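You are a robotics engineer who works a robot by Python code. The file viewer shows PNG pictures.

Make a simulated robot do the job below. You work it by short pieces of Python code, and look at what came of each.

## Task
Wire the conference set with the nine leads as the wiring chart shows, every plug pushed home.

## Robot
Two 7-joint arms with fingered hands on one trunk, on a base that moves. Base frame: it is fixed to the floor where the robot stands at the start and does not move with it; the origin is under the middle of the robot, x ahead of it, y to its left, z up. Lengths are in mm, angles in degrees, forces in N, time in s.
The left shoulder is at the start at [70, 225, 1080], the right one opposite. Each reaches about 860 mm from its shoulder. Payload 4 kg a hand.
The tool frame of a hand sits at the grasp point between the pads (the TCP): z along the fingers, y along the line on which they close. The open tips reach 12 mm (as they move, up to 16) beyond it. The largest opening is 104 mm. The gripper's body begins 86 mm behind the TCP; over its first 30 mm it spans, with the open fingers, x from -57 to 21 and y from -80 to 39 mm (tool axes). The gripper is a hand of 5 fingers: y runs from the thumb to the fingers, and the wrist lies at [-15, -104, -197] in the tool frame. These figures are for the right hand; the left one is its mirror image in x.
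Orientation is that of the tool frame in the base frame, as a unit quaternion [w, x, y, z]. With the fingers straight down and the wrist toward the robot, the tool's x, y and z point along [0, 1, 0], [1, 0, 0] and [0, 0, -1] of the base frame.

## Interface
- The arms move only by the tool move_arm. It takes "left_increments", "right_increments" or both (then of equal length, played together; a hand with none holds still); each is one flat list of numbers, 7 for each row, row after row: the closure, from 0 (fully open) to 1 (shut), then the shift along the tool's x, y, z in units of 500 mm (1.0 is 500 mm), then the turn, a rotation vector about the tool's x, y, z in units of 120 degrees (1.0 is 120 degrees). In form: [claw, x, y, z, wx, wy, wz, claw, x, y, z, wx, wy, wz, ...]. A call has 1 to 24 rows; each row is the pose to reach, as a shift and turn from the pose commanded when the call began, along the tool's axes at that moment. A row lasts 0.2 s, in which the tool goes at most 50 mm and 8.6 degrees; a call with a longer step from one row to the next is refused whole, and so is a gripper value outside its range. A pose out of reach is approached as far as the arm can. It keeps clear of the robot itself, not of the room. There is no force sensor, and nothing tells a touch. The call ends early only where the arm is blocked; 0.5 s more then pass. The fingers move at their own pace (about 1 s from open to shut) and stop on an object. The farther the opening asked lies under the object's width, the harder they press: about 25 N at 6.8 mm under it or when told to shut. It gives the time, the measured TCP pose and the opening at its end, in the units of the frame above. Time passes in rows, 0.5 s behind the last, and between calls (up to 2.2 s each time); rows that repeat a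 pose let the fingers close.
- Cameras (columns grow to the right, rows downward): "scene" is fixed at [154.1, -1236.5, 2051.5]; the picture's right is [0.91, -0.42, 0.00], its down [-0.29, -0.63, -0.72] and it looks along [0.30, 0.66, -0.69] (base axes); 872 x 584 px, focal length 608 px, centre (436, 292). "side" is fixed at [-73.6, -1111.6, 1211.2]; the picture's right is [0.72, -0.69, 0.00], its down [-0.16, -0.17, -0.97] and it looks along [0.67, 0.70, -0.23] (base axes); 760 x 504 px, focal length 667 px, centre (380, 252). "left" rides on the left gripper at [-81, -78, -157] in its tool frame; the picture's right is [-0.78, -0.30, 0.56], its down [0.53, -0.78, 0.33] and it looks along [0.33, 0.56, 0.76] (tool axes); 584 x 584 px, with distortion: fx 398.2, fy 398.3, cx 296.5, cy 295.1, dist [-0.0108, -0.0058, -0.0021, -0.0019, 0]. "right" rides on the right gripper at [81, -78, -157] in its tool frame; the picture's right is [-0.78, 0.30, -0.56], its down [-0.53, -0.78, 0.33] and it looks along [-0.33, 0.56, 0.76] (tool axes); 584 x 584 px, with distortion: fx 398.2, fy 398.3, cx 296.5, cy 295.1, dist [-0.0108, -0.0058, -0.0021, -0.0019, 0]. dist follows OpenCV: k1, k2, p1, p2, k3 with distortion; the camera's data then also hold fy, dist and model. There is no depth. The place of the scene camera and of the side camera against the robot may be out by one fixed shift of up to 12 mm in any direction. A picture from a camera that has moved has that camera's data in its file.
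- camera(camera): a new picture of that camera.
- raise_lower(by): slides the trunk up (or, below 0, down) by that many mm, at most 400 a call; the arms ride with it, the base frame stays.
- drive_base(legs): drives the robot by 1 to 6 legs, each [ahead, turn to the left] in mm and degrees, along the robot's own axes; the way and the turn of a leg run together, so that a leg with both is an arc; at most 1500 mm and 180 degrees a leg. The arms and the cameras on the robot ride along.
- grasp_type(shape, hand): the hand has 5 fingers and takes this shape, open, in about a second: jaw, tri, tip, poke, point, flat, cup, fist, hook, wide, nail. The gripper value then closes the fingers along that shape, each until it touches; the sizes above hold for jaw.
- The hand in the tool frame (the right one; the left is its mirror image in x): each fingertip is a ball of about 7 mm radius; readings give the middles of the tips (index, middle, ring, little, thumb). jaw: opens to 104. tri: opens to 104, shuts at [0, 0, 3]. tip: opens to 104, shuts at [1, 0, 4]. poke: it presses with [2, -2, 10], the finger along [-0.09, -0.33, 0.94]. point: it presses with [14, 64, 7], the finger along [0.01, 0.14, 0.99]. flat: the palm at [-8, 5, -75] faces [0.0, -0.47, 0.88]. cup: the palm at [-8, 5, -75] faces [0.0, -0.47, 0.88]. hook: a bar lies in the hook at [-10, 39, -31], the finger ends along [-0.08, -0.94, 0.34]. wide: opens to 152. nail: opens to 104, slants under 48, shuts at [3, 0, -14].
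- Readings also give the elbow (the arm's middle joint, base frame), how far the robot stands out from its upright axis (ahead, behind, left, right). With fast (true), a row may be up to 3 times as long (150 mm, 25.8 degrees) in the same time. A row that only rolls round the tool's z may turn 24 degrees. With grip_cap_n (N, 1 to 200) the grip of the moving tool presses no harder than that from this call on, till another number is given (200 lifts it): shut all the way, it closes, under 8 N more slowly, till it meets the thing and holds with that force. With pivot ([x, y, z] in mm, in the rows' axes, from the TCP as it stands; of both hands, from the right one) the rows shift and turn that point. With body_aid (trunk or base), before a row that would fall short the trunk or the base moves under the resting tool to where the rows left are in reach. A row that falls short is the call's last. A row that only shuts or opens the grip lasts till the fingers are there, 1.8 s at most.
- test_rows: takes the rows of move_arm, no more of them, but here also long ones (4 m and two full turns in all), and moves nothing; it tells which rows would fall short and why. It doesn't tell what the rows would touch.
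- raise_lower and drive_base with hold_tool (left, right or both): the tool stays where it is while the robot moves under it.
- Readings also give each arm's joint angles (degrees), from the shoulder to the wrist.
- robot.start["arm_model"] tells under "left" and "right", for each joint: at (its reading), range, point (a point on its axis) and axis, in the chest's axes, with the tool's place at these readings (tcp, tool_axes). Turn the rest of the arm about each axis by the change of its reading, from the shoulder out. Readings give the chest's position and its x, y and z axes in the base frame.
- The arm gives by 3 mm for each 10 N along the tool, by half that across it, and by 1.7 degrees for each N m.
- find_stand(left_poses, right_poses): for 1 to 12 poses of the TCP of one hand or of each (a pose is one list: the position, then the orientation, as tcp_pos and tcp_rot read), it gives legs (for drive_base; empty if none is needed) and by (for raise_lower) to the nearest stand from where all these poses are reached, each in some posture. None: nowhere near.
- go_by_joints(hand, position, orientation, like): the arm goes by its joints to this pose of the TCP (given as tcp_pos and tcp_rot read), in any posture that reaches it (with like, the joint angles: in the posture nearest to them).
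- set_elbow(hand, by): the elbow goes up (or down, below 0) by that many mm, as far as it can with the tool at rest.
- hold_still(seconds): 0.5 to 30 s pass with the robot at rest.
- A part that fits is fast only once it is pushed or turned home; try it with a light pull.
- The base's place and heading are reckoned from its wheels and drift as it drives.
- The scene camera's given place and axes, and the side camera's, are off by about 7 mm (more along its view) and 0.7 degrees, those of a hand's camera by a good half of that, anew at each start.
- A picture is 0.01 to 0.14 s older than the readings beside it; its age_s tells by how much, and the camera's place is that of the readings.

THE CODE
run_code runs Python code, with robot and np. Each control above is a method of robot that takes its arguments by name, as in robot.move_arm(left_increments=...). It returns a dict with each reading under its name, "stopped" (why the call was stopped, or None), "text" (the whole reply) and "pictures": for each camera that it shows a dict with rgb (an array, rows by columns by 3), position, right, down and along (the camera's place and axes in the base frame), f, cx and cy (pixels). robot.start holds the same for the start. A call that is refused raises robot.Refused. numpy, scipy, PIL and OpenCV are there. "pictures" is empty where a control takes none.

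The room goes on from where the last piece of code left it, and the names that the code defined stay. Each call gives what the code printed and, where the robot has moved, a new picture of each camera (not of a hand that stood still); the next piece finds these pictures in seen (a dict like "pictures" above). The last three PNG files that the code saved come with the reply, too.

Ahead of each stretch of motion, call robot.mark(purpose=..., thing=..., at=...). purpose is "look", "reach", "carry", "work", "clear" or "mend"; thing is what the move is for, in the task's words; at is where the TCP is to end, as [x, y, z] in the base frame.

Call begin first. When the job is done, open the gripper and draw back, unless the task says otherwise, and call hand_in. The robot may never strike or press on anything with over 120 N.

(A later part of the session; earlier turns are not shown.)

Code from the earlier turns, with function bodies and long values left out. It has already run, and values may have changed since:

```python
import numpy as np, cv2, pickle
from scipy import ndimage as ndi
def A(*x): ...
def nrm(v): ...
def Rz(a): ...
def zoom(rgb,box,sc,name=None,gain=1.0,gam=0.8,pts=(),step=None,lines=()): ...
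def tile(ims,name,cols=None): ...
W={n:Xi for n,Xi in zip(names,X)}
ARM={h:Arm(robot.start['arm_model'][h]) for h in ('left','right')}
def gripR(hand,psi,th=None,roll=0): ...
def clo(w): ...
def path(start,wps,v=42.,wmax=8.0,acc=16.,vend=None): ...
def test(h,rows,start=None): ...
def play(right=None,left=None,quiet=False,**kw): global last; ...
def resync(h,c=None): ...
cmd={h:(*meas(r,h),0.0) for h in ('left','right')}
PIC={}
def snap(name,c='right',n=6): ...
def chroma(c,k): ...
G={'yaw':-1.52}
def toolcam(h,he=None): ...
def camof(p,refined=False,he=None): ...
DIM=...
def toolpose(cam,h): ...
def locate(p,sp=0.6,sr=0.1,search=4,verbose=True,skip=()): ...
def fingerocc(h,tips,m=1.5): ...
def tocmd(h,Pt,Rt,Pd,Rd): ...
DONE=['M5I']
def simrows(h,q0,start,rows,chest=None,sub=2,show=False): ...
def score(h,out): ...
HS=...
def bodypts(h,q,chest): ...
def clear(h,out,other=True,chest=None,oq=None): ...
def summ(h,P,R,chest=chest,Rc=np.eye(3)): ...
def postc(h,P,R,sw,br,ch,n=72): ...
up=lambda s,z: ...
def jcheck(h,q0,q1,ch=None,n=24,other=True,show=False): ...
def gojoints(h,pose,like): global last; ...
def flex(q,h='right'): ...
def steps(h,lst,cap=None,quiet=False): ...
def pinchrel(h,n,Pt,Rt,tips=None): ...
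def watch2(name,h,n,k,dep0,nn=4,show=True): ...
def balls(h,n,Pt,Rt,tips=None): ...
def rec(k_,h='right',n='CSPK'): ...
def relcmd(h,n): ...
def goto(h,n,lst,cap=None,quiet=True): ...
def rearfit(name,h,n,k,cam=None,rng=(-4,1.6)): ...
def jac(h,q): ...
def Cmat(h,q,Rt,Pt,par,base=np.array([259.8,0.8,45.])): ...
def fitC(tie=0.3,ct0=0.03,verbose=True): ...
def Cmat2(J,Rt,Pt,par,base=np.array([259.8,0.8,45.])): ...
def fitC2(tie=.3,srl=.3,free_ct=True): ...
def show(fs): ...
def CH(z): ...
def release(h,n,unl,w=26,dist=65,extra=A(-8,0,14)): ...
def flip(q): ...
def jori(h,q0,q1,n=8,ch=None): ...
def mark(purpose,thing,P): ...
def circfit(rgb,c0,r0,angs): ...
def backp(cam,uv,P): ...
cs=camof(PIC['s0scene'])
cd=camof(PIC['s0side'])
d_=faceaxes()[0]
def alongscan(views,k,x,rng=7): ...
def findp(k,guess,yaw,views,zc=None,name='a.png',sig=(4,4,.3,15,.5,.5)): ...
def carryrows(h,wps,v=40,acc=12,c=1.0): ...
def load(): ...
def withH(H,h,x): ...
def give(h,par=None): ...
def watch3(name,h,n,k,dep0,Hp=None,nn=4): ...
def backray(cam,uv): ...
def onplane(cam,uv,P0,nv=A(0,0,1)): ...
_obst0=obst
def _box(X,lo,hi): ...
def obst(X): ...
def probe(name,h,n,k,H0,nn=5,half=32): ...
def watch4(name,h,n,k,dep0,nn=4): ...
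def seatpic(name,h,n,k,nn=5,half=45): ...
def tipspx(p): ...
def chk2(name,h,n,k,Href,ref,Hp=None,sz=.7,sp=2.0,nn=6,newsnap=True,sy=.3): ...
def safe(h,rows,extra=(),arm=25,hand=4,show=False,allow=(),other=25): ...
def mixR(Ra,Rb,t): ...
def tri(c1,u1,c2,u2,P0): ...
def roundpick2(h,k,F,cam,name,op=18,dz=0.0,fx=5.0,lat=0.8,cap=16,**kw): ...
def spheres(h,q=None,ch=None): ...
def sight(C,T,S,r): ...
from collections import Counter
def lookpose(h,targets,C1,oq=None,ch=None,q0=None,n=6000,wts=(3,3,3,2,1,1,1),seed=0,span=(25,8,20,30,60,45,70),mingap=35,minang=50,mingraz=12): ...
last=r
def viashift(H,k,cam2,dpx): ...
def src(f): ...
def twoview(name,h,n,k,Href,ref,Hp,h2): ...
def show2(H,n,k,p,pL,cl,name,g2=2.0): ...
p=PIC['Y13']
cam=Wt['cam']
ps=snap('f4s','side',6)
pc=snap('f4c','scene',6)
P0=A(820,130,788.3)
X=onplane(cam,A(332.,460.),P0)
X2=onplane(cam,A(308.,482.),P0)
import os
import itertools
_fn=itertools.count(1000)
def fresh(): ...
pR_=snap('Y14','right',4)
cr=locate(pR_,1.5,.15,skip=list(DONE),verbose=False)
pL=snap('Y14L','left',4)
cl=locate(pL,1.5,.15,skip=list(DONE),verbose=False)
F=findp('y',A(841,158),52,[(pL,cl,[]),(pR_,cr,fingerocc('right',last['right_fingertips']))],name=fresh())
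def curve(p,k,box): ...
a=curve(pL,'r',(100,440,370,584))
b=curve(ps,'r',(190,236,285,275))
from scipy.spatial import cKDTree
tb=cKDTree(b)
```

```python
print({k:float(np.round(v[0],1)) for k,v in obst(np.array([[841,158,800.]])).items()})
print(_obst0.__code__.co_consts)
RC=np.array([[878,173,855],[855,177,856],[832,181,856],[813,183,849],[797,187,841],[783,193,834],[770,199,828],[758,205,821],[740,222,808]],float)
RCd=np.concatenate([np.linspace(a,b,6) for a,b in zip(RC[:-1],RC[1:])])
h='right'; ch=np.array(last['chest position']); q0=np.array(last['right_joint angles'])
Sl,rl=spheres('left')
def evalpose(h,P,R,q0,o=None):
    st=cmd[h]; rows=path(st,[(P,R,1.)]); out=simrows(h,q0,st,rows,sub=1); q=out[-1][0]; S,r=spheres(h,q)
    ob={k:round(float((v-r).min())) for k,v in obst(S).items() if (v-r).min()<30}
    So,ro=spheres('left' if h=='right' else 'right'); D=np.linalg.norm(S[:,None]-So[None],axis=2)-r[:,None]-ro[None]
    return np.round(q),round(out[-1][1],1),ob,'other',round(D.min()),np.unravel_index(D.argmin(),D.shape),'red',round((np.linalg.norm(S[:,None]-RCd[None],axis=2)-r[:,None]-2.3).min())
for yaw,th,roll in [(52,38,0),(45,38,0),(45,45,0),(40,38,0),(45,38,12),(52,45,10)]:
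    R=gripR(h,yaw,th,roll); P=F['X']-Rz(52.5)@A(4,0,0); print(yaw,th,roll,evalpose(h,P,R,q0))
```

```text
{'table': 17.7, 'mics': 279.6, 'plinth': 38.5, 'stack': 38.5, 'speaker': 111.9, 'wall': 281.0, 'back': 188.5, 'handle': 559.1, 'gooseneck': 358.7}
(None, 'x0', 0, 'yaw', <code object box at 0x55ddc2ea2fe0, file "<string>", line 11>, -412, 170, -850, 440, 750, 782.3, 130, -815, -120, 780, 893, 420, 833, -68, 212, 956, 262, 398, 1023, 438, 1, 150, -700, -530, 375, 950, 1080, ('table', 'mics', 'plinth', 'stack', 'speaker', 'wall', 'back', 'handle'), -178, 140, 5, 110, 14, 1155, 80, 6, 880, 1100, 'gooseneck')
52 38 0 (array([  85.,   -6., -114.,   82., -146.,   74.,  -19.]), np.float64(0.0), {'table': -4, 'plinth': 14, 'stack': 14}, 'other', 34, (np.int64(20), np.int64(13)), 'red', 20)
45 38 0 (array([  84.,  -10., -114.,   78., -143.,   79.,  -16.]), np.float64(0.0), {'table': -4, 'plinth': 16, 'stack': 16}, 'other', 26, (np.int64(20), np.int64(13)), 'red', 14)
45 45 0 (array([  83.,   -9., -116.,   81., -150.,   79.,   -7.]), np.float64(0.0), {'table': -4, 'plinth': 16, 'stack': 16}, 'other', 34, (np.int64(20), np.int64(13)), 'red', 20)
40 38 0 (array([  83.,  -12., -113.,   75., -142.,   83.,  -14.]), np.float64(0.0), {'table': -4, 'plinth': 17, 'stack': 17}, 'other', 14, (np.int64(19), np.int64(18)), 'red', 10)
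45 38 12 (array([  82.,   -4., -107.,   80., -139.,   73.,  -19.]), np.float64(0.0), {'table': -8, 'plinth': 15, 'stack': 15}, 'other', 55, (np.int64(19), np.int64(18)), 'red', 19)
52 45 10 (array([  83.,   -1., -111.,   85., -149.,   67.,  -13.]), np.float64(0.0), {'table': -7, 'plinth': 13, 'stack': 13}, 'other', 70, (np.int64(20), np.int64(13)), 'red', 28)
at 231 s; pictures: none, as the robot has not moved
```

```python
NP=A(2.7,0,-14.5)
print(np.round(Sl[[0,1,12,13,14,15,17,18,19,20,21]]), cl.C)
for yaw,th,back in [(52,30,0),(52,25,0),(56,28,0),(52,30,40),(52,30,70),(52,30,100),(52,25,70),(56,28,70)]:
    R=gripR(h,yaw,th,0); P=F['X']-Rz(52.5)@A(2,0,0)-R@NP-R[:,2]*back; print(yaw,th,back,np.round(P),evalpose(h,P,R,q0))
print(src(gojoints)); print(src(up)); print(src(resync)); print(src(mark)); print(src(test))
```

```text
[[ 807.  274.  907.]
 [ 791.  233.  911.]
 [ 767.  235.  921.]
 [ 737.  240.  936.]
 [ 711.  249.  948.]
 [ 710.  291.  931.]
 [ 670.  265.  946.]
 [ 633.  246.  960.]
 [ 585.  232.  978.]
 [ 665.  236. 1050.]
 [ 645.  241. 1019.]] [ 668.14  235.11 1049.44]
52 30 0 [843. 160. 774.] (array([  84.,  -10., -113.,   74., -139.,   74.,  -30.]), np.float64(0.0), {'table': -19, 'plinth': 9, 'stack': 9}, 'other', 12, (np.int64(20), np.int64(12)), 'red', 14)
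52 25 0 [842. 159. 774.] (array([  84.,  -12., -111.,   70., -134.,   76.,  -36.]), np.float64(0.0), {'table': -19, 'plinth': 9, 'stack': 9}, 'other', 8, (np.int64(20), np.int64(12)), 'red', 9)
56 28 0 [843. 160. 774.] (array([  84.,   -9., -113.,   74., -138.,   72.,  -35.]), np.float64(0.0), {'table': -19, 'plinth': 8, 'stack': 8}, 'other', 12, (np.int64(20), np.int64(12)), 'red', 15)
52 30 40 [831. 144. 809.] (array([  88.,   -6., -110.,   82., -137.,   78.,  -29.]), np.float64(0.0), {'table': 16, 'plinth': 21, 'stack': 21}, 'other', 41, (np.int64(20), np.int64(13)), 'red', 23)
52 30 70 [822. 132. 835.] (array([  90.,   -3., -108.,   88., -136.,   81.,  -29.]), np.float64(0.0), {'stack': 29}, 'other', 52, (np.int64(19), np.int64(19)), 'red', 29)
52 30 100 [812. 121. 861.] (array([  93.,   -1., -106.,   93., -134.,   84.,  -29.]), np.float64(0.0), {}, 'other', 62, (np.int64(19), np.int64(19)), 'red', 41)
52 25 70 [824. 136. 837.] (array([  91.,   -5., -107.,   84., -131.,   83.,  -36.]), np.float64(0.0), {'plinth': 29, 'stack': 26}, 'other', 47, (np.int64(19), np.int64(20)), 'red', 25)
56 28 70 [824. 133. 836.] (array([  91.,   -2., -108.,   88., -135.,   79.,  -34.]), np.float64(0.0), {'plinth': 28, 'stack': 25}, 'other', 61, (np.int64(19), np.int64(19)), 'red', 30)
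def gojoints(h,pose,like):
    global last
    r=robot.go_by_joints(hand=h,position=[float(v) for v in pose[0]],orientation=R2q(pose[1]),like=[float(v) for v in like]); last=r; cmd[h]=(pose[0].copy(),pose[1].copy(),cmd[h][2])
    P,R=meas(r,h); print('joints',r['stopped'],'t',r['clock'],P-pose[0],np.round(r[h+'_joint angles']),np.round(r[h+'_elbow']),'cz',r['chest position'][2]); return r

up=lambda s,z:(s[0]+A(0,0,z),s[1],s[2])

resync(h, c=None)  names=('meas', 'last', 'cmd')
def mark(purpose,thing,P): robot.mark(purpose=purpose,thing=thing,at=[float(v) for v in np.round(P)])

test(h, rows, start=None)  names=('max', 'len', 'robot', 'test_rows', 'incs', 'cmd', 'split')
at 231 s; pictures: none, as the robot has not moved
```

```python
h='right'; Rn=gripR(h,54,30,0); Pg=F['X']-Rz(52.5)@A(2,0,0)-Rn@NP; Ph=Pg-Rn[:,2]*108+A(-8,0,0)
P0,R0,_=cmd[h]
rows=path(cmd[h],[(P0+A(-30,2,3),mixR(R0,Rn,.25),.8),(Ph,Rn,.5)],v=30,acc=14)
if safe(h,rows):
    mark('mend','fallen yellow plug',Ph); play(right=rows)
    r=robot.grasp_type(shape='nail',hand='right'); last=r; cmd[h]=(cmd[h][0],cmd[h][1],0.); print(r['right_fingertips'],r['right_gripper_width'],r['stopped'])
    p=snap('N0','right',3); tile([zoom(p['rgb'],(0,0,584,584),1.5,None,1.8)],fresh())
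```

```text
11 rows; err 0.0 margin 18 end 24 step 6 q [  94.    1. -106.   97. -134.   84.  -29.] elbow [ 658. -211. 1118.] {('plinth', 'hand'): 18, ('stack', 'hand'): 12} other None | every row is in reach 
r t235.5 [803.1 117.3 868.4] err [-0.27  0.89  0.55] [-0.4  -0.3   0.33] w 51.3 q [  92.    1. -104.   96. -135.   86.  -32.] el [ 659. -211. 1109.] cz 1097.9
[[0.1, 57.7, 1.9], [-7.6, -4.2, -46.6], [-24.5, -7.0, -56.3], [-35.6, -8.8, -60.8], [-0.2, -58.7, 2.1]] 91.8 None
at 237 s; pictures: scene, right, side, v1001.png
```

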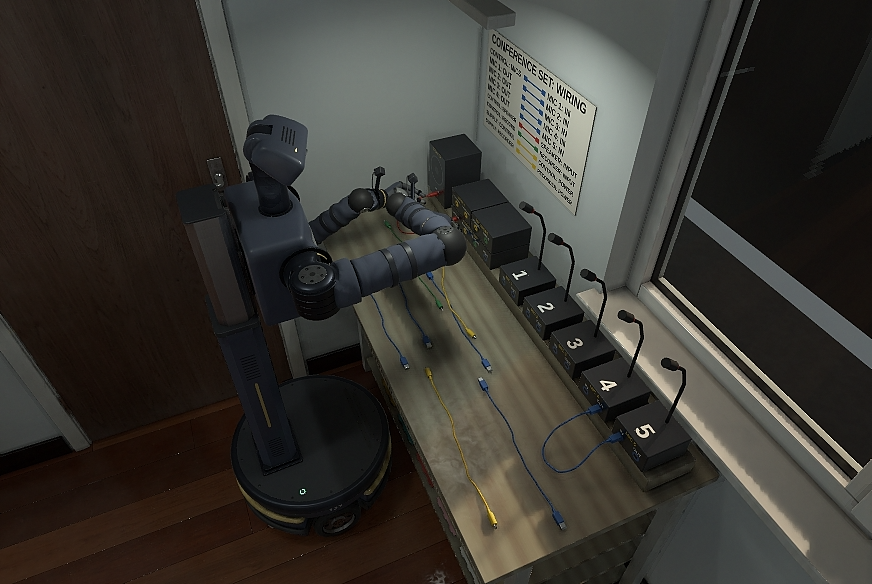

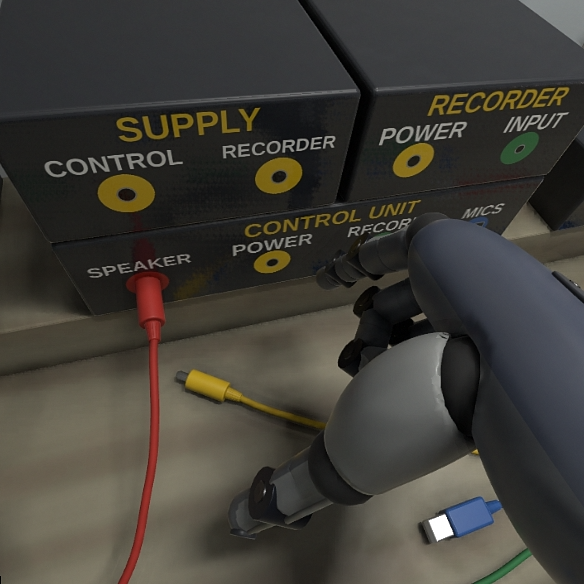

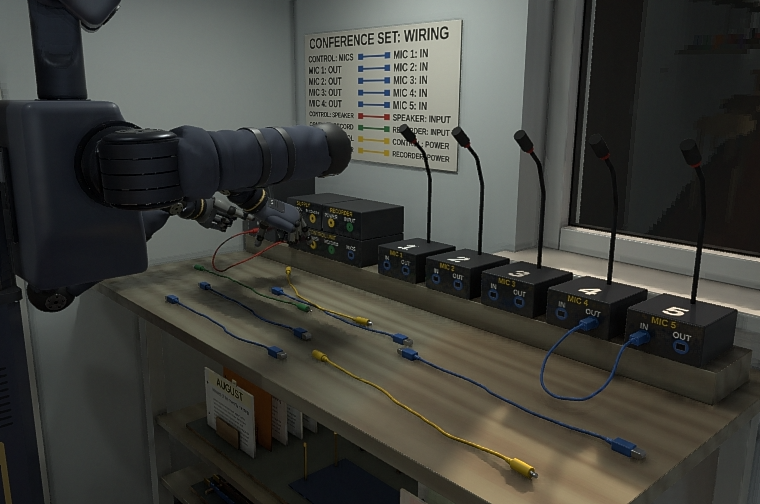

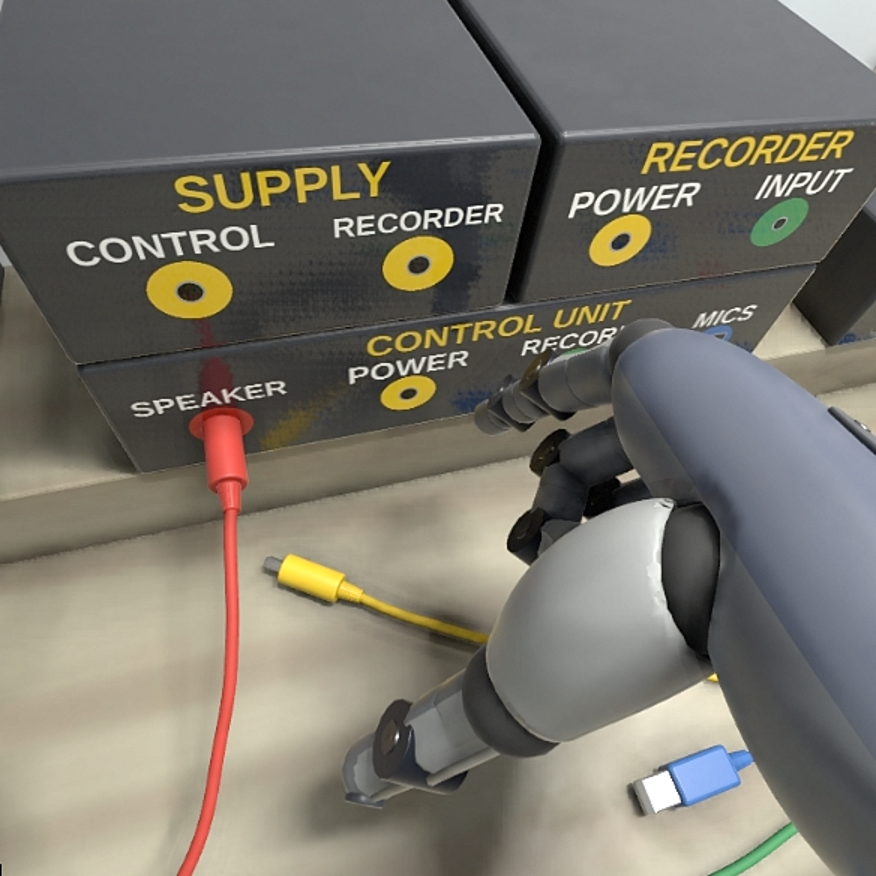

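```python
c=locate(p,1.5,.15,skip=list(DONE)); Pt,Rt=toolpose(c,h); print(Pt-cmd[h][0])
F2=findp('y',F['X'],52,[(p,c,[]),(pL,cl,[])],name=None)
Rn=gripR(h,54,20,0); Pg=F2['X']-Rz(52.5)@A(2,0,0)-Rn@NP; Ph=Pg-Rn[:,2]*62
print(evalpose(h,Ph,Rn,np.array(last['right_joint angles'])),evalpose(h,Pg,Rn,np.array(last['right_joint angles'])),cl.proj(Ph+Rn@NP))
Ph=Pg-Rn[:,2]*75
rows=path(cmd[h],[(Ph,Rn,clo(24))],v=8,acc=4); rows=[(P,R,clo(24)) for P,R,_ in rows]
if safe(h,rows):
    mark('reach','fallen yellow plug',Pg); r=play(right=rows); print(r['right_fingertips'],r['right_gripper_width'])
    p=snap('N1','right',4); pL=snap('N1L','left',4); ps=snap('N1s','side',6)
    tile([zoom(p['rgb'],(200,230,420,450),4,None,2.2,step=20),zoom(pL['rgb'],(150,380,450,584),3,None,2.0,step=50)],fresh()); tile([zoom(ps['rgb'],(240,170,340,280),8,None,2.2,step=20)],fresh())
```

```text
located [ 0.6   0.42 -1.26  0.02  0.05  0.03] {'SUPC': ([-0.02, 0.02], 72), 'CP': ([-0.01, -0.03], 72), 'SUPR': ([0.04, -0.0], 72), 'RECP': ([-0.04, -0.0], 72), 'RECI': ([0.03, 0.01], 72)}
[0.05 1.46 0.43]
plug [841.39 157.63 788.28  52.54  -0.01  -0.  ] sd [0.12 0.08 0.19 0.43 0.48 0.5 ] mad 0.04
  along -0.25 -> [841.32 157.61 788.27  52.52  -0.01  -0.  ] mad 0.02
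(array([  90.,   -8., -105.,   78., -128.,   83.,  -44.]), np.float64(0.0), {'plinth': 23, 'stack': 19}, 'other', 37, (np.int64(19), np.int64(20)), 'red', 21) (array([  83.,  -13., -109.,   67., -132.,   78.,  -44.]), np.float64(0.0), {'table': -19, 'plinth': 7, 'stack': 7}, 'other', 5, (np.int64(20), np.int64(12)), 'red', 7) [376.15 573.12]
7 rows; err 0.0 margin 16 end 16 step 3 q [  91.   -7. -104.   80. -128.   85.  -44.] elbow [ 654. -166. 1098.] {('plinth', 'hand'): 28, ('stack', 'hand'): 22} other (36, 6, 19) | every row is in reach 
r t240.9 [827.7 136.7 845.4] err [ 1.25 -0.53  1.21] [-0.35  0.15  0.21] w 24.4 q [  85.   -6.  -98.   80. -134.   89.  -48.] el [ 656. -168. 1066.] cz 1097.0
[[3.4, 17.7, -13.7], [-9.0, -3.7, -48.0], [-24.5, -7.0, -56.3], [-35.6, -8.8, -60.8], [2.0, -19.7, -15.0]] 24.4
at 241 s; pictures: scene, right, side, v1002.png, v1003.png
```

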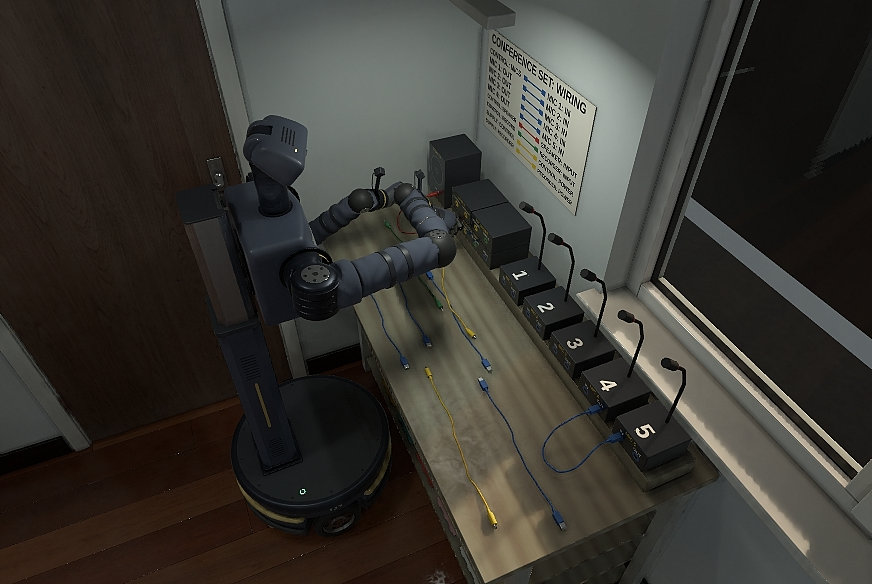

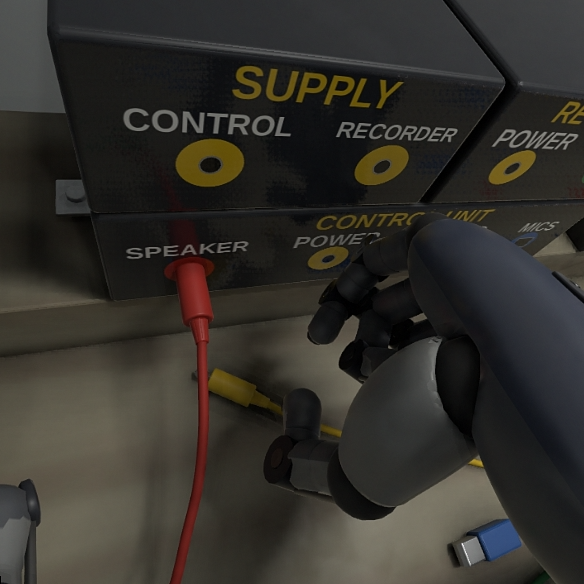

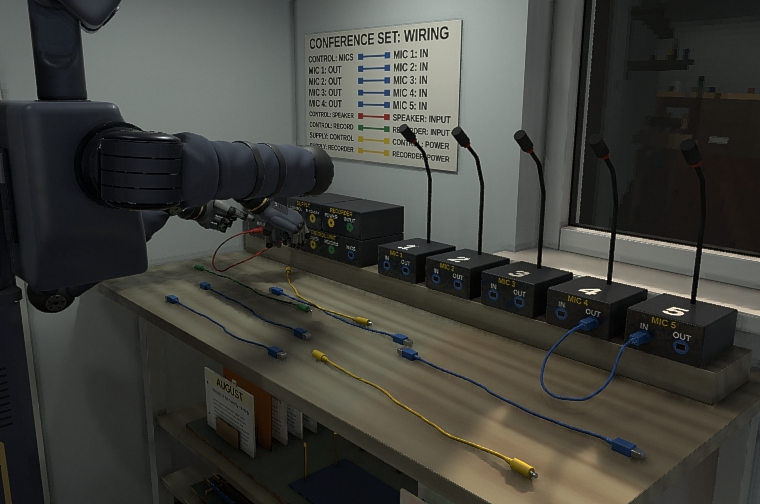

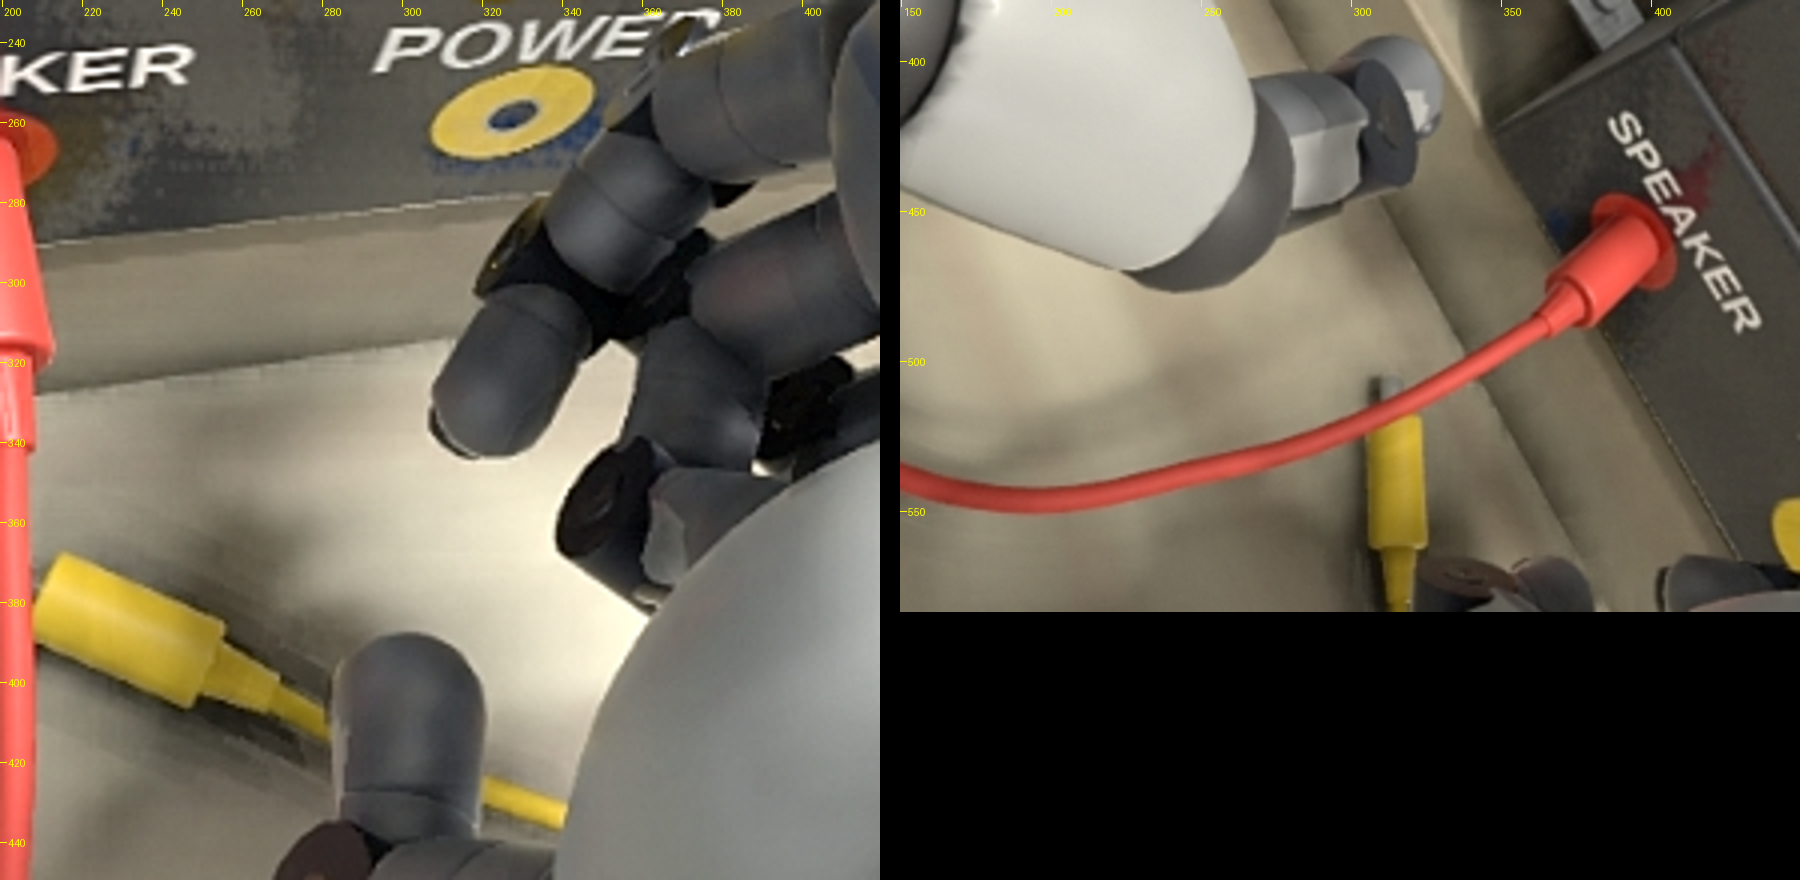

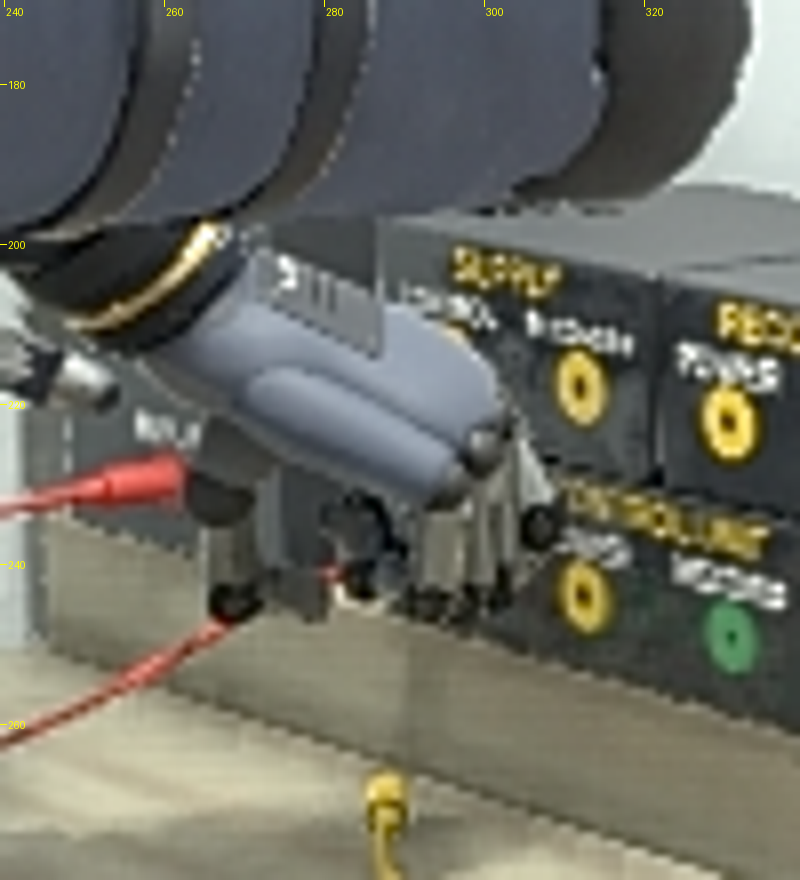

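```python
HSt=HS.copy(); HSn=HS.copy()
HSn[0]=[3.4,17.7,-13.7,7]; HSn[1]=[2,-19.7,-15,7.5]; HSn[2]=[4,34,-19,8]; HSn[3]=[6,43,-40,9]; HSn[12]=[2,-41,-19,9]; HSn[13]=[2,-44,-55,14]
tc=toolcam('right')
def circ(X,r):
    u=tc.proj(X); R_=r*tc.f/np.linalg.norm(X-tc.C); a=np.radians(np.arange(0,361,15)); return np.c_[u[0]+R_*np.cos(a),u[1]+R_*np.sin(a)]
tile([zoom(p['rgb'],(230,190,520,530),3,None,2.4,step=20,lines=[(circ(s[:3],s[3]),(255,0,0)) for s in HSn[:15]])],fresh())
_bodypts0=bodypts
def bodypts(h,q,chest):
    global HS
    HS=HSn if SHAPE[h]=='nail' else HSt
    return _bodypts0(h,q,chest)
SHAPE={'right':'nail','left':'tip'}
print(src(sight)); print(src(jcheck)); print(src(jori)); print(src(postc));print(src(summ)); print(ARM['right'].rng.T)
```

```text
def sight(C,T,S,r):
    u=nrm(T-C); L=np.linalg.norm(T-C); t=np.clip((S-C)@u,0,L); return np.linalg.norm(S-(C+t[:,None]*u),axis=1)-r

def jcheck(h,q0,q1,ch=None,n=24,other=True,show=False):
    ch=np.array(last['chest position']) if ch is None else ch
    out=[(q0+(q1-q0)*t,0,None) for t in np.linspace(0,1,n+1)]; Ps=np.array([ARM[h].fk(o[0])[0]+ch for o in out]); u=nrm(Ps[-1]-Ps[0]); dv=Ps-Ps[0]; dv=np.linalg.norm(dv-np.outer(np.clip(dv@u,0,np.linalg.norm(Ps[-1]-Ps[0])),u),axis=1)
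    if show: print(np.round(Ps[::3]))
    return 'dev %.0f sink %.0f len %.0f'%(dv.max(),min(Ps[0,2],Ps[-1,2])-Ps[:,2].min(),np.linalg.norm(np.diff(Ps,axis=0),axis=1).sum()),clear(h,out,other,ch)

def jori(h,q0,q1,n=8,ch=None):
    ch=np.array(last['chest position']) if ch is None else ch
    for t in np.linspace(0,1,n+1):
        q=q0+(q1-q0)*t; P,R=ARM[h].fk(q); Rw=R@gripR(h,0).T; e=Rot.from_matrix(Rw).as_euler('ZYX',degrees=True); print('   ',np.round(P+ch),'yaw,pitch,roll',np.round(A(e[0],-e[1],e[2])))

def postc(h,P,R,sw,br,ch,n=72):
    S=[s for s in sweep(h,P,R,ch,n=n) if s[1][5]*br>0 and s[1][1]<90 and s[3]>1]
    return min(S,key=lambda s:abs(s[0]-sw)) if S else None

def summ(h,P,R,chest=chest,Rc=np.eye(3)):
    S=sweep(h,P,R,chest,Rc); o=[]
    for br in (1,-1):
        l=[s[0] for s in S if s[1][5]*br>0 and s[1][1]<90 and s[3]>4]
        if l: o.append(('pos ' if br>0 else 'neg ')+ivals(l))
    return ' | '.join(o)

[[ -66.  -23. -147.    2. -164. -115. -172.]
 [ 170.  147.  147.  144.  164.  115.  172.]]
at 241 s; pictures: v1004.png
```

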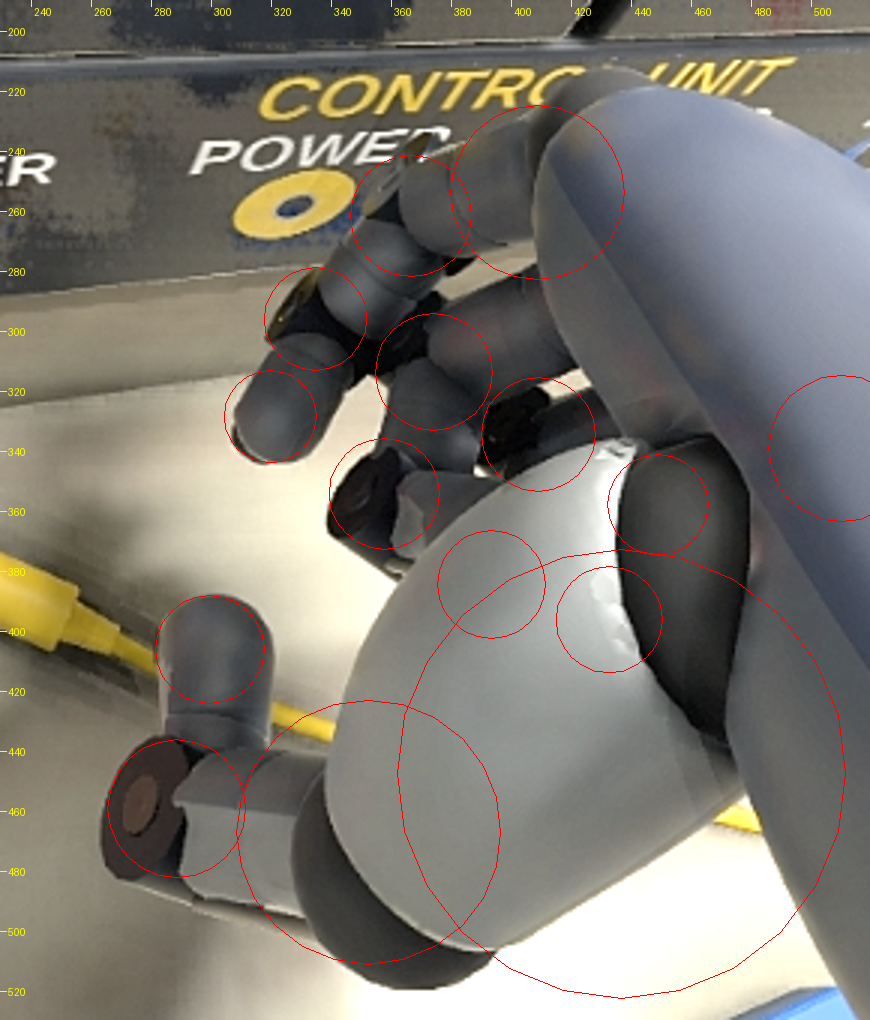

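```python
h='right'; q0=np.array(last['right_joint angles']); ch=np.array(last['chest position'])
def nailins(h,n,k,th,roll,gap,fx=3):
    sg=1 if h=='right' else -1
    R=gripR(h,G['yaw'],th,roll); return W[n]-d_*(gap+DIM[k]['pl']+DIM[k]['L']+fx)-R@(NP*A(sg,1,1)),R
for th in (0,10,20):
    for roll in (0,15,30,45):
        P,R=nailins(h,'CP','y',th,roll,-8.9); print(th,roll,np.round(P),evalpose(h,P,R,q0), summ(h,P,R,ch))
```

```text
0 0 [860. 107. 841.] (array([  84.,  -23.,  -91.,   28., -116.,  110.,  -38.]), np.float64(51.6), {'plinth': 20, 'stack': 2}, 'other', 95, (np.int64(18), np.int64(1)), 'red', 63) 
0 15 [860. 111. 841.] (array([  88.,  -23.,  -97.,   26., -100.,  101.,  -39.]), np.float64(16.6), {'plinth': 14, 'stack': -4}, 'other', 104, (np.int64(18), np.int64(1)), 'red', 36) 
0 30 [860. 115. 843.] (array([  81.,  -13.,  -77.,   41., -111.,   99.,  -36.]), np.float64(0.0), {'plinth': 9, 'stack': -4}, 'other', 104, (np.int64(12), np.int64(1)), 'red', 31) pos 40..135 | neg 40..135
0 45 [860. 118. 845.] (array([  76.,   -3.,  -72.,   55., -108.,   91.,  -33.]), np.float64(0.0), {'plinth': 7, 'stack': -4}, 'other', 108, (np.int64(12), np.int64(1)), 'red', 41) pos 15..145 | neg 15..145
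10 0 [862. 107. 840.] (array([  80.,  -23.,  -82.,   34., -134.,  111.,  -33.]), np.float64(35.6), {'plinth': 17, 'stack': 6}, 'other', 74, (np.int64(18), np.int64(1)), 'red', 49) 
10 15 [862. 111. 841.] (array([  83.,  -22.,  -84.,   34., -121.,  104.,  -30.]), np.float64(0.0), {'plinth': 15, 'stack': 7}, 'other', 81, (np.int64(18), np.int64(1)), 'red', 22) 
10 30 [862. 115. 842.] (array([  79.,   -9.,  -78.,   53., -118.,   97.,  -23.]), np.float64(0.0), {'plinth': 10, 'stack': 7}, 'other', 103, (np.int64(13), np.int64(1)), 'red', 31) pos 30..145 | neg 30..145
10 45 [862. 118. 845.] (array([  75.,   -0.,  -73.,   65., -115.,   88.,  -21.]), np.float64(0.0), {'plinth': 7, 'stack': 7}, 'other', 107, (np.int64(12), np.int64(1)), 'red', 41) pos 20..150 | neg 15..150
20 0 [865. 107. 841.] (array([  77.,  -23.,  -81.,   38., -143.,  112.,  -26.]), np.float64(34.1), {'plinth': 17, 'stack': 3}, 'other', 54, (np.int64(19), np.int64(13)), 'red', 45) 
20 15 [865. 111. 841.] (array([  81.,  -18.,  -85.,   47., -127.,  104.,  -18.]), np.float64(0.0), {'plinth': 16, 'stack': 8}, 'other', 65, (np.int64(19), np.int64(20)), 'red', 21) pos 65..105 | neg 65..105
20 30 [865. 115. 842.] (array([  78.,   -8.,  -79.,   62., -125.,   97.,  -12.]), np.float64(0.0), {'plinth': 11, 'stack': 8}, 'other', 94, (np.int64(19), np.int64(20)), 'red', 30) pos 40..145 | neg 30..70
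20 45 [865. 118. 845.] (array([  73.,    1.,  -74.,   72., -124.,   87.,   -8.]), np.float64(0.0), {'plinth': 8, 'stack': 8}, 'other', 107, (np.int64(12), np.int64(1)), 'red', 41) pos 30..150 | neg 15..55
at 241 s; pictures: none, as the robot has not moved
```

```python
def qat(h,P,R,q0=None):
    q0=np.array(last[h+'_joint angles']) if q0 is None else q0
    return simrows(h,q0,cmd[h],path(cmd[h],[(P,R,1.)]),sub=1)[-1][0]
qI=qat('right',*nailins('right','CP','y',10,30,2)); qP=qat('right',Pg,Rn)
SI,rI=spheres('right',qI); SP,rP=spheres('right',qP)
PI,RI=nailins('right','CP','y',10,30,2); SI=SI.copy(); SI[0]-=RI[:,1]*6.5; SI[1]+=RI[:,1]*6.5; SI[2]-=RI[:,1]*5; SI[12]+=RI[:,1]*5
SI=np.r_[SI,[(SI[1]+SI[12])/2,(SI[12]+SI[13])/2,(SI[13]+SI[14])/2]]; rI=np.r_[rI,8,10,18]
ql=np.array(last['left_joint angles']); tcl=toolcam('left'); rng=np.random.default_rng(1); res=[]; why=Counter()
T=[W['CP'],W['CP']-d_*6,W['CP']-d_*11]
for i in range(14000):
    q=ql+rng.uniform(-1,1,7)*A(15,5,15,15,40,25,40)*rng.uniform(.2,1,7); rg=ARM['left'].rng
    if (q<rg[:,0]+6).any() or (q>rg[:,1]-6).any(): continue
    P,R=ARM['left'].fk(q); P=P+ch; C=P+R@tcl.C; Tl=(np.array(T)-P)@R
    if (((Tl-tcl.C)@A(.33,.56,.76))/np.linalg.norm(Tl-tcl.C,axis=1)).min()<.72: why['fov']+=1; continue
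    uv=tcl.proj(Tl)
    if uv.min()<35 or uv.max()>550: why['fov']+=1; continue
    S,r=spheres('left',q)
    gp=min((np.linalg.norm(S[:,None]-So[None],axis=2)-r[:,None]-ro[None]).min() for So,ro in((SI,rI),(SP,rP)))
    if gp<22: why['gap']+=1; continue
    cl_=min((v-r).min() for v in obst(S).values()); red=(np.linalg.norm(S[:,None]-RCd[None],axis=2)-r[:,None]).min()
    if cl_<22 or red<12: why['clear']+=1; continue
    own=min(sight(C,t,S[:20],r[:20]).min() for t in T); oth=min(sight(C,t,SI,rI).min() for t in T)
    if own<4: why['own']+=1; continue
    res.append((np.linalg.norm((q-ql)*A(3,3,3,2,1,1,1))-min(oth,8)*6,q,P,R,oth,gp,cl_,uv[0],C))
res.sort(key=lambda r:r[0]); print(why,len(res),'now',min(sight(cl.C,t,SI,rI).min() for t in T))
for r in res[:8]: print(np.round(r[1]-ql),np.round(r[2]),'sight %.1f gap %.0f clear %.0f'%r[4:7],np.round(r[7]),np.round(r[8]))
```

```text
Counter({'fov': 7124, 'gap': 2663, 'clear': 141}) 16 now -1.8082785495096285
[-0. -3.  0.  0.  2. -6. -4.] [785. 249. 887.] sight -1.4 gap 23 clear 26 [508. 534.] [ 673.  232. 1041.]
[-2. -2.  1. -3. 11. -5. -3.] [785. 237. 846.] sight -1.7 gap 26 clear 22 [548. 490.] [ 689.  243. 1012.]
[-0. -4.  3. -1. 14. -8. -8.] [781. 230. 858.] sight -1.2 gap 23 clear 24 [531. 462.] [ 688.  238. 1025.]
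[-1. -2.  3. -2. 15. -1.  5.] [796. 231. 880.] sight -1.7 gap 22 clear 25 [437. 495.] [ 683.  261. 1031.]
[-5. -2.  0. -1. 10. -2. -4.] [771. 224. 846.] sight -2.1 gap 24 clear 23 [544. 441.] [ 670.  230. 1008.]
[-1. -3.  4. -3. 13.  2.  1.] [802. 234. 876.] sight -1.8 gap 24 clear 26 [449. 503.] [ 686.  258. 1026.]
[-5. -4.  0. -4.  2.  7. 11.] [799. 238. 873.] sight -2.6 gap 23 clear 24 [437. 533.] [ 668.  252. 1012.]
[-4. -3. -1. -1.  7. -8. 13.] [771. 238. 842.] sight -3.1 gap 30 clear 24 [522. 531.] [ 672.  256. 1005.]
at 241 s; pictures: none, as the robot has not moved
```

```python
c=locate(p,1.5,.15,skip=list(DONE)); Pt,Rt=toolpose(c,'right'); print(Pt-cmd['right'][0])
F=findp('y',F2['X'],52.5,[(PIC['N0'],camof(PIC['N0'],True),[]),(p,c,[])],name=None)
def nailpose(h,F,th=20,fx=3.,hz=5.5,dyaw=0):
    sg=1 if h=='right' else -1; R=gripR(h,F['x'][3]+dyaw,th,0)
    return A(F['X'][0],F['X'][1],782.3+hz)-Rz(F['x'][3])@A(fx,0,0)-R@A(2.7*sg,-1,-14.3),R
Pg,Rg=nailpose('right',F); Pc,Rc,_=tocmd('right',Pt,Rt,Pg,Rg); o=clo(24); u=cmd['right'][0]-Pc
rr=path(cmd['right'],[(Pc+A(u[0]*.2,u[1]*.2,u[2]*.35),Rc,o),(Pc,Rc,o)],v=14,acc=6,vend=3)
PL,RL=res[0][2],res[0][3]; Pm,Rm=ARM['left'].fk(ql); PLc,RLc,_=tocmd('left',Pm+ch,Rm,PL,RL)
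rl_=path(cmd['left'],[(PLc,RLc,cmd['left'][2])],v=10,acc=6)
okL=safe('left',rl_); okR=safe('right',rr,allow=('table',),other=0); print(len(rl_),len(rr))
```

```text
located [ 0.79 -1.1  -0.27 -0.09  0.03  0.  ] {'SUPC': ([-0.03, 0.0], 72), 'CP': ([-0.04, 0.0], 72), 'SUPR': ([0.09, -0.02], 72), 'RECP': ([-0.03, 0.02], 72)}
[-0.24  0.51 -0.7 ]
plug [841.25 157.68 788.38  52.47   0.01  -0.  ] sd [0.11 0.07 0.26 0.36 0.49 0.5 ] mad 0.07
  along 0.0 -> [841.19 157.7  788.46  52.52   0.02  -0.01] mad 0.05
5 rows; err 0.0 margin 9 end 9 step 2 q [  4.  21. -11. 135. -12. -81. 114.] elbow [368. 342. 790.] {('table', 'arm'): 26, ('handle', 'arm'): 18} other (24, 4, 20) | every row is in reach 
  NOT OK [(('handle', 'arm'), 18), ('other arm', (24, 4, 20))]
9 rows; err 0.0 margin 12 end 12 step 2 q [  78.  -11. -102.   68. -139.   82.  -46.] elbow [ 641. -140. 1028.] {('table', 'hand'): -1, ('plinth', 'hand'): -1, ('stack', 'hand'): -1} other (7, 8, 20) | every row is in reach 
  NOT OK [(('plinth', 'hand'), -1), (('stack', 'hand'), -1)]
5 9
at 241 s; pictures: scene, side
```

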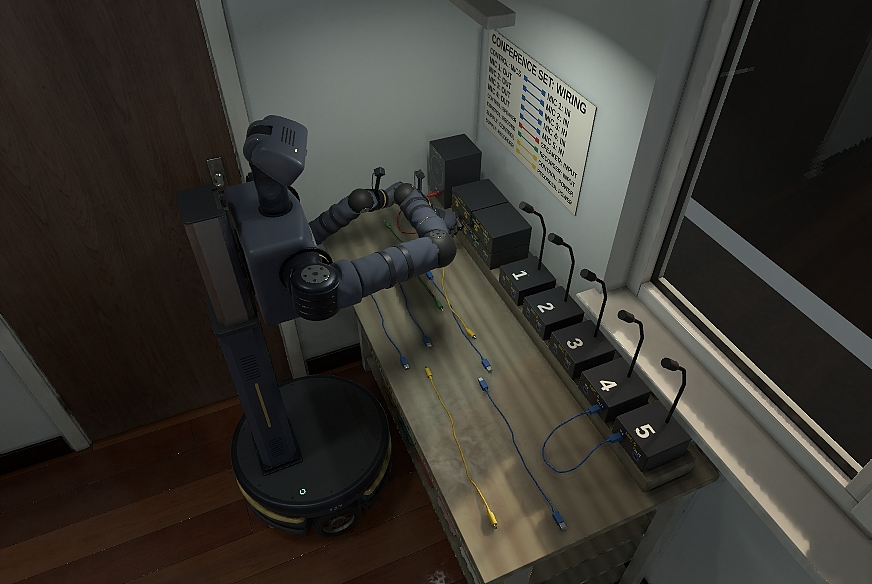

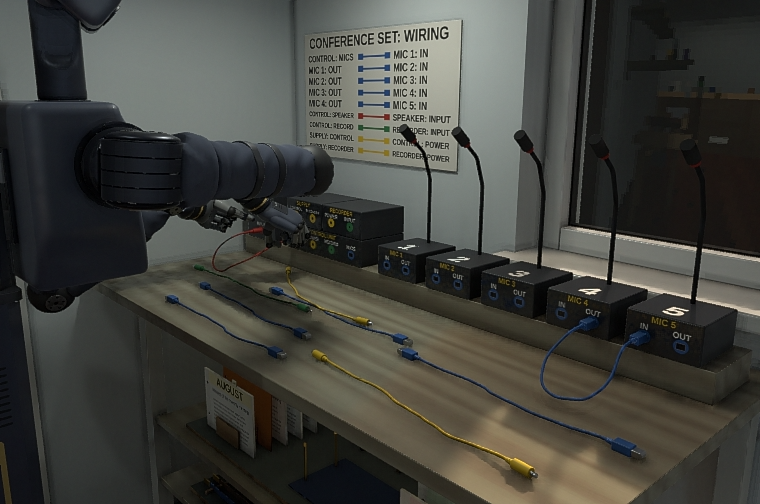

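```python
c0=camof(PIC['N0'],True); im=PIC['N0']['rgb'].astype(float).sum(2)
for u in (20,80,120,200,260,300):
    col=ndi.gaussian_filter(im,(0.8,2))[300:400,u]; v=300+np.argmax(np.diff(col))+.5; X=onplane(c0,(u,v),A(870,150,782.3)); print(u,v,np.round(X,1),'before the face',round((W['CP']-X)@d_,1))
qL2=res[0][1]; S2,r2=spheres('left',qL2)
for dy,fx,th in [(0,3,20),(-6,4,20),(-9,4,20),(-9,4,23),(-12,4,22)]:
    Pg,Rg=nailpose('right',F,th,fx,dyaw=dy); q=qat('right',Pg,Rg); S,r=spheres('right',q)
    print(dy,fx,th,{k:round(float((v-r).min()),1) for k,v in obst(S).items() if (v-r).min()<30},'red',round((np.linalg.norm(S[:,None]-RCd[None],axis=2)-r[:,None]-2.3).min()),[round((np.linalg.norm(S[:,None]-spheres('left',x[1])[0][None],axis=2)-r[:,None]-r2[None]).min()) for x in res[:8]])
```

```text
20 372.5 [884.4 269.9 782.3] before the face -1.7
80 315.5 [918.9 232.7 782.3] before the face -37.2
120 310.5 [916.2 206.  782.3] before the face -35.3
200 397.5 [836.4 164.  782.3] before the face 43.2
260 322.5 [880.4 111.5 782.3] before the face -2.2
300 314.5 [879.3  80.5 782.3] before the face -1.9
0 3 20 {'table': -1.8, 'plinth': -1.3, 'stack': -1.3} red 7 [21, 25, 21, 21, 24, 23, 22, 28]
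-6 4 20 {'table': -1.8, 'plinth': 2.7, 'stack': 2.7} red 3 [8, 15, 9, 9, 14, 12, 13, 20]
-9 4 20 {'table': -1.8, 'plinth': 4.5, 'stack': 4.5} red 1 [2, 11, 4, 3, 9, 7, 8, 17]
-9 4 23 {'table': -1.8, 'plinth': 5.4, 'stack': 5.4} red 3 [6, 10, 7, 7, 10, 8, 8, 15]
-12 4 22 {'table': -1.8, 'plinth': 7.0, 'stack': 7.0} red 0 [-2, 7, -1, -1, 5, 3, 4, 12]
at 241 s; pictures: none, as the robot has not moved
```

```python
Pg,Rg=nailpose('right',F,21,4,dyaw=-2); Pc,Rc,_=tocmd('right',Pt,Rt,Pg,Rg); o=clo(21); u=cmd['right'][0]-Pc
rr=path((cmd['right'][0],cmd['right'][1],o),[(Pc+A(u[0]*.3,u[1]*.2,u[2]*.35),Rc,o),(Pc,Rc,o)],v=14,acc=6,vend=3)
okR=safe('right',rr,allow=('table',),other=0,hand=-1)
if okR:
    mark('reach','fallen yellow plug',Pc)
    r=play(right=rr,left=rl_); print(r['right_fingertips'],load())
    p=snap('N2','right',3); c=locate(p,1.5,.15,skip=list(DONE)); Pt2,Rt2=toolpose(c,'right'); t=np.array(r['right_fingertips']); print('true-target',Pt2-Pg,'ball heights',(Pt2+Rt2@t[0])[2]-782.3,(Pt2+Rt2@t[4])[2]-782.3)
    pL=snap('N2L','left',3)
    tile([zoom(p['rgb'],(230,290,400,470),5,None,2.4,step=20),zoom(pL['rgb'],(250,400,550,584),3,None,2.0,step=50)],fresh())
```

```text
9 rows; err 0.0 margin 12 end 12 step 2 q [  78.  -11. -102.   68. -140.   83.  -44.] elbow [ 640. -139. 1027.] {('table', 'hand'): -1, ('plinth', 'hand'): 1, ('stack', 'hand'): 1} other (8, 8, 20) | every row is in reach 
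r t243.0 [842.4 155.2 774.1] err [ 0.98 -0.2  -0.08] [-0.39 -0.01  0.1 ] w 21.4 q [  75.  -11.  -98.   67. -145.   85.  -48.] el [ 634. -140. 1011.] cz 1097.0
l t243.0 [785.2 248.1 885.8] err [-0.84  1.99  0.33] [ 0.11 -0.33  0.19] w 25.5 q [  3.  21. -11. 135. -13. -81. 114.] el [367. 341. 788.] cz 1097.0
[[3.4, 17.7, -13.7], [-8.9, -4.3, -46.6], [-24.5, -7.0, -56.3], [-35.3, -8.0, -60.9], [3.9, -18.1, -15.1]] [-2.3   0.05 -0.03]
located [ 0.66 -0.58  0.29  0.    0.01  0.04] {'CP': ([-0.02, -0.01], 72), 'CREC': ([0.02, 0.02], 72)}
true-target [0.18 0.35 1.02] ball heights 6.224305335667282 7.66612753856316
at 243 s; pictures: scene, right, left, side, v1005.png
```

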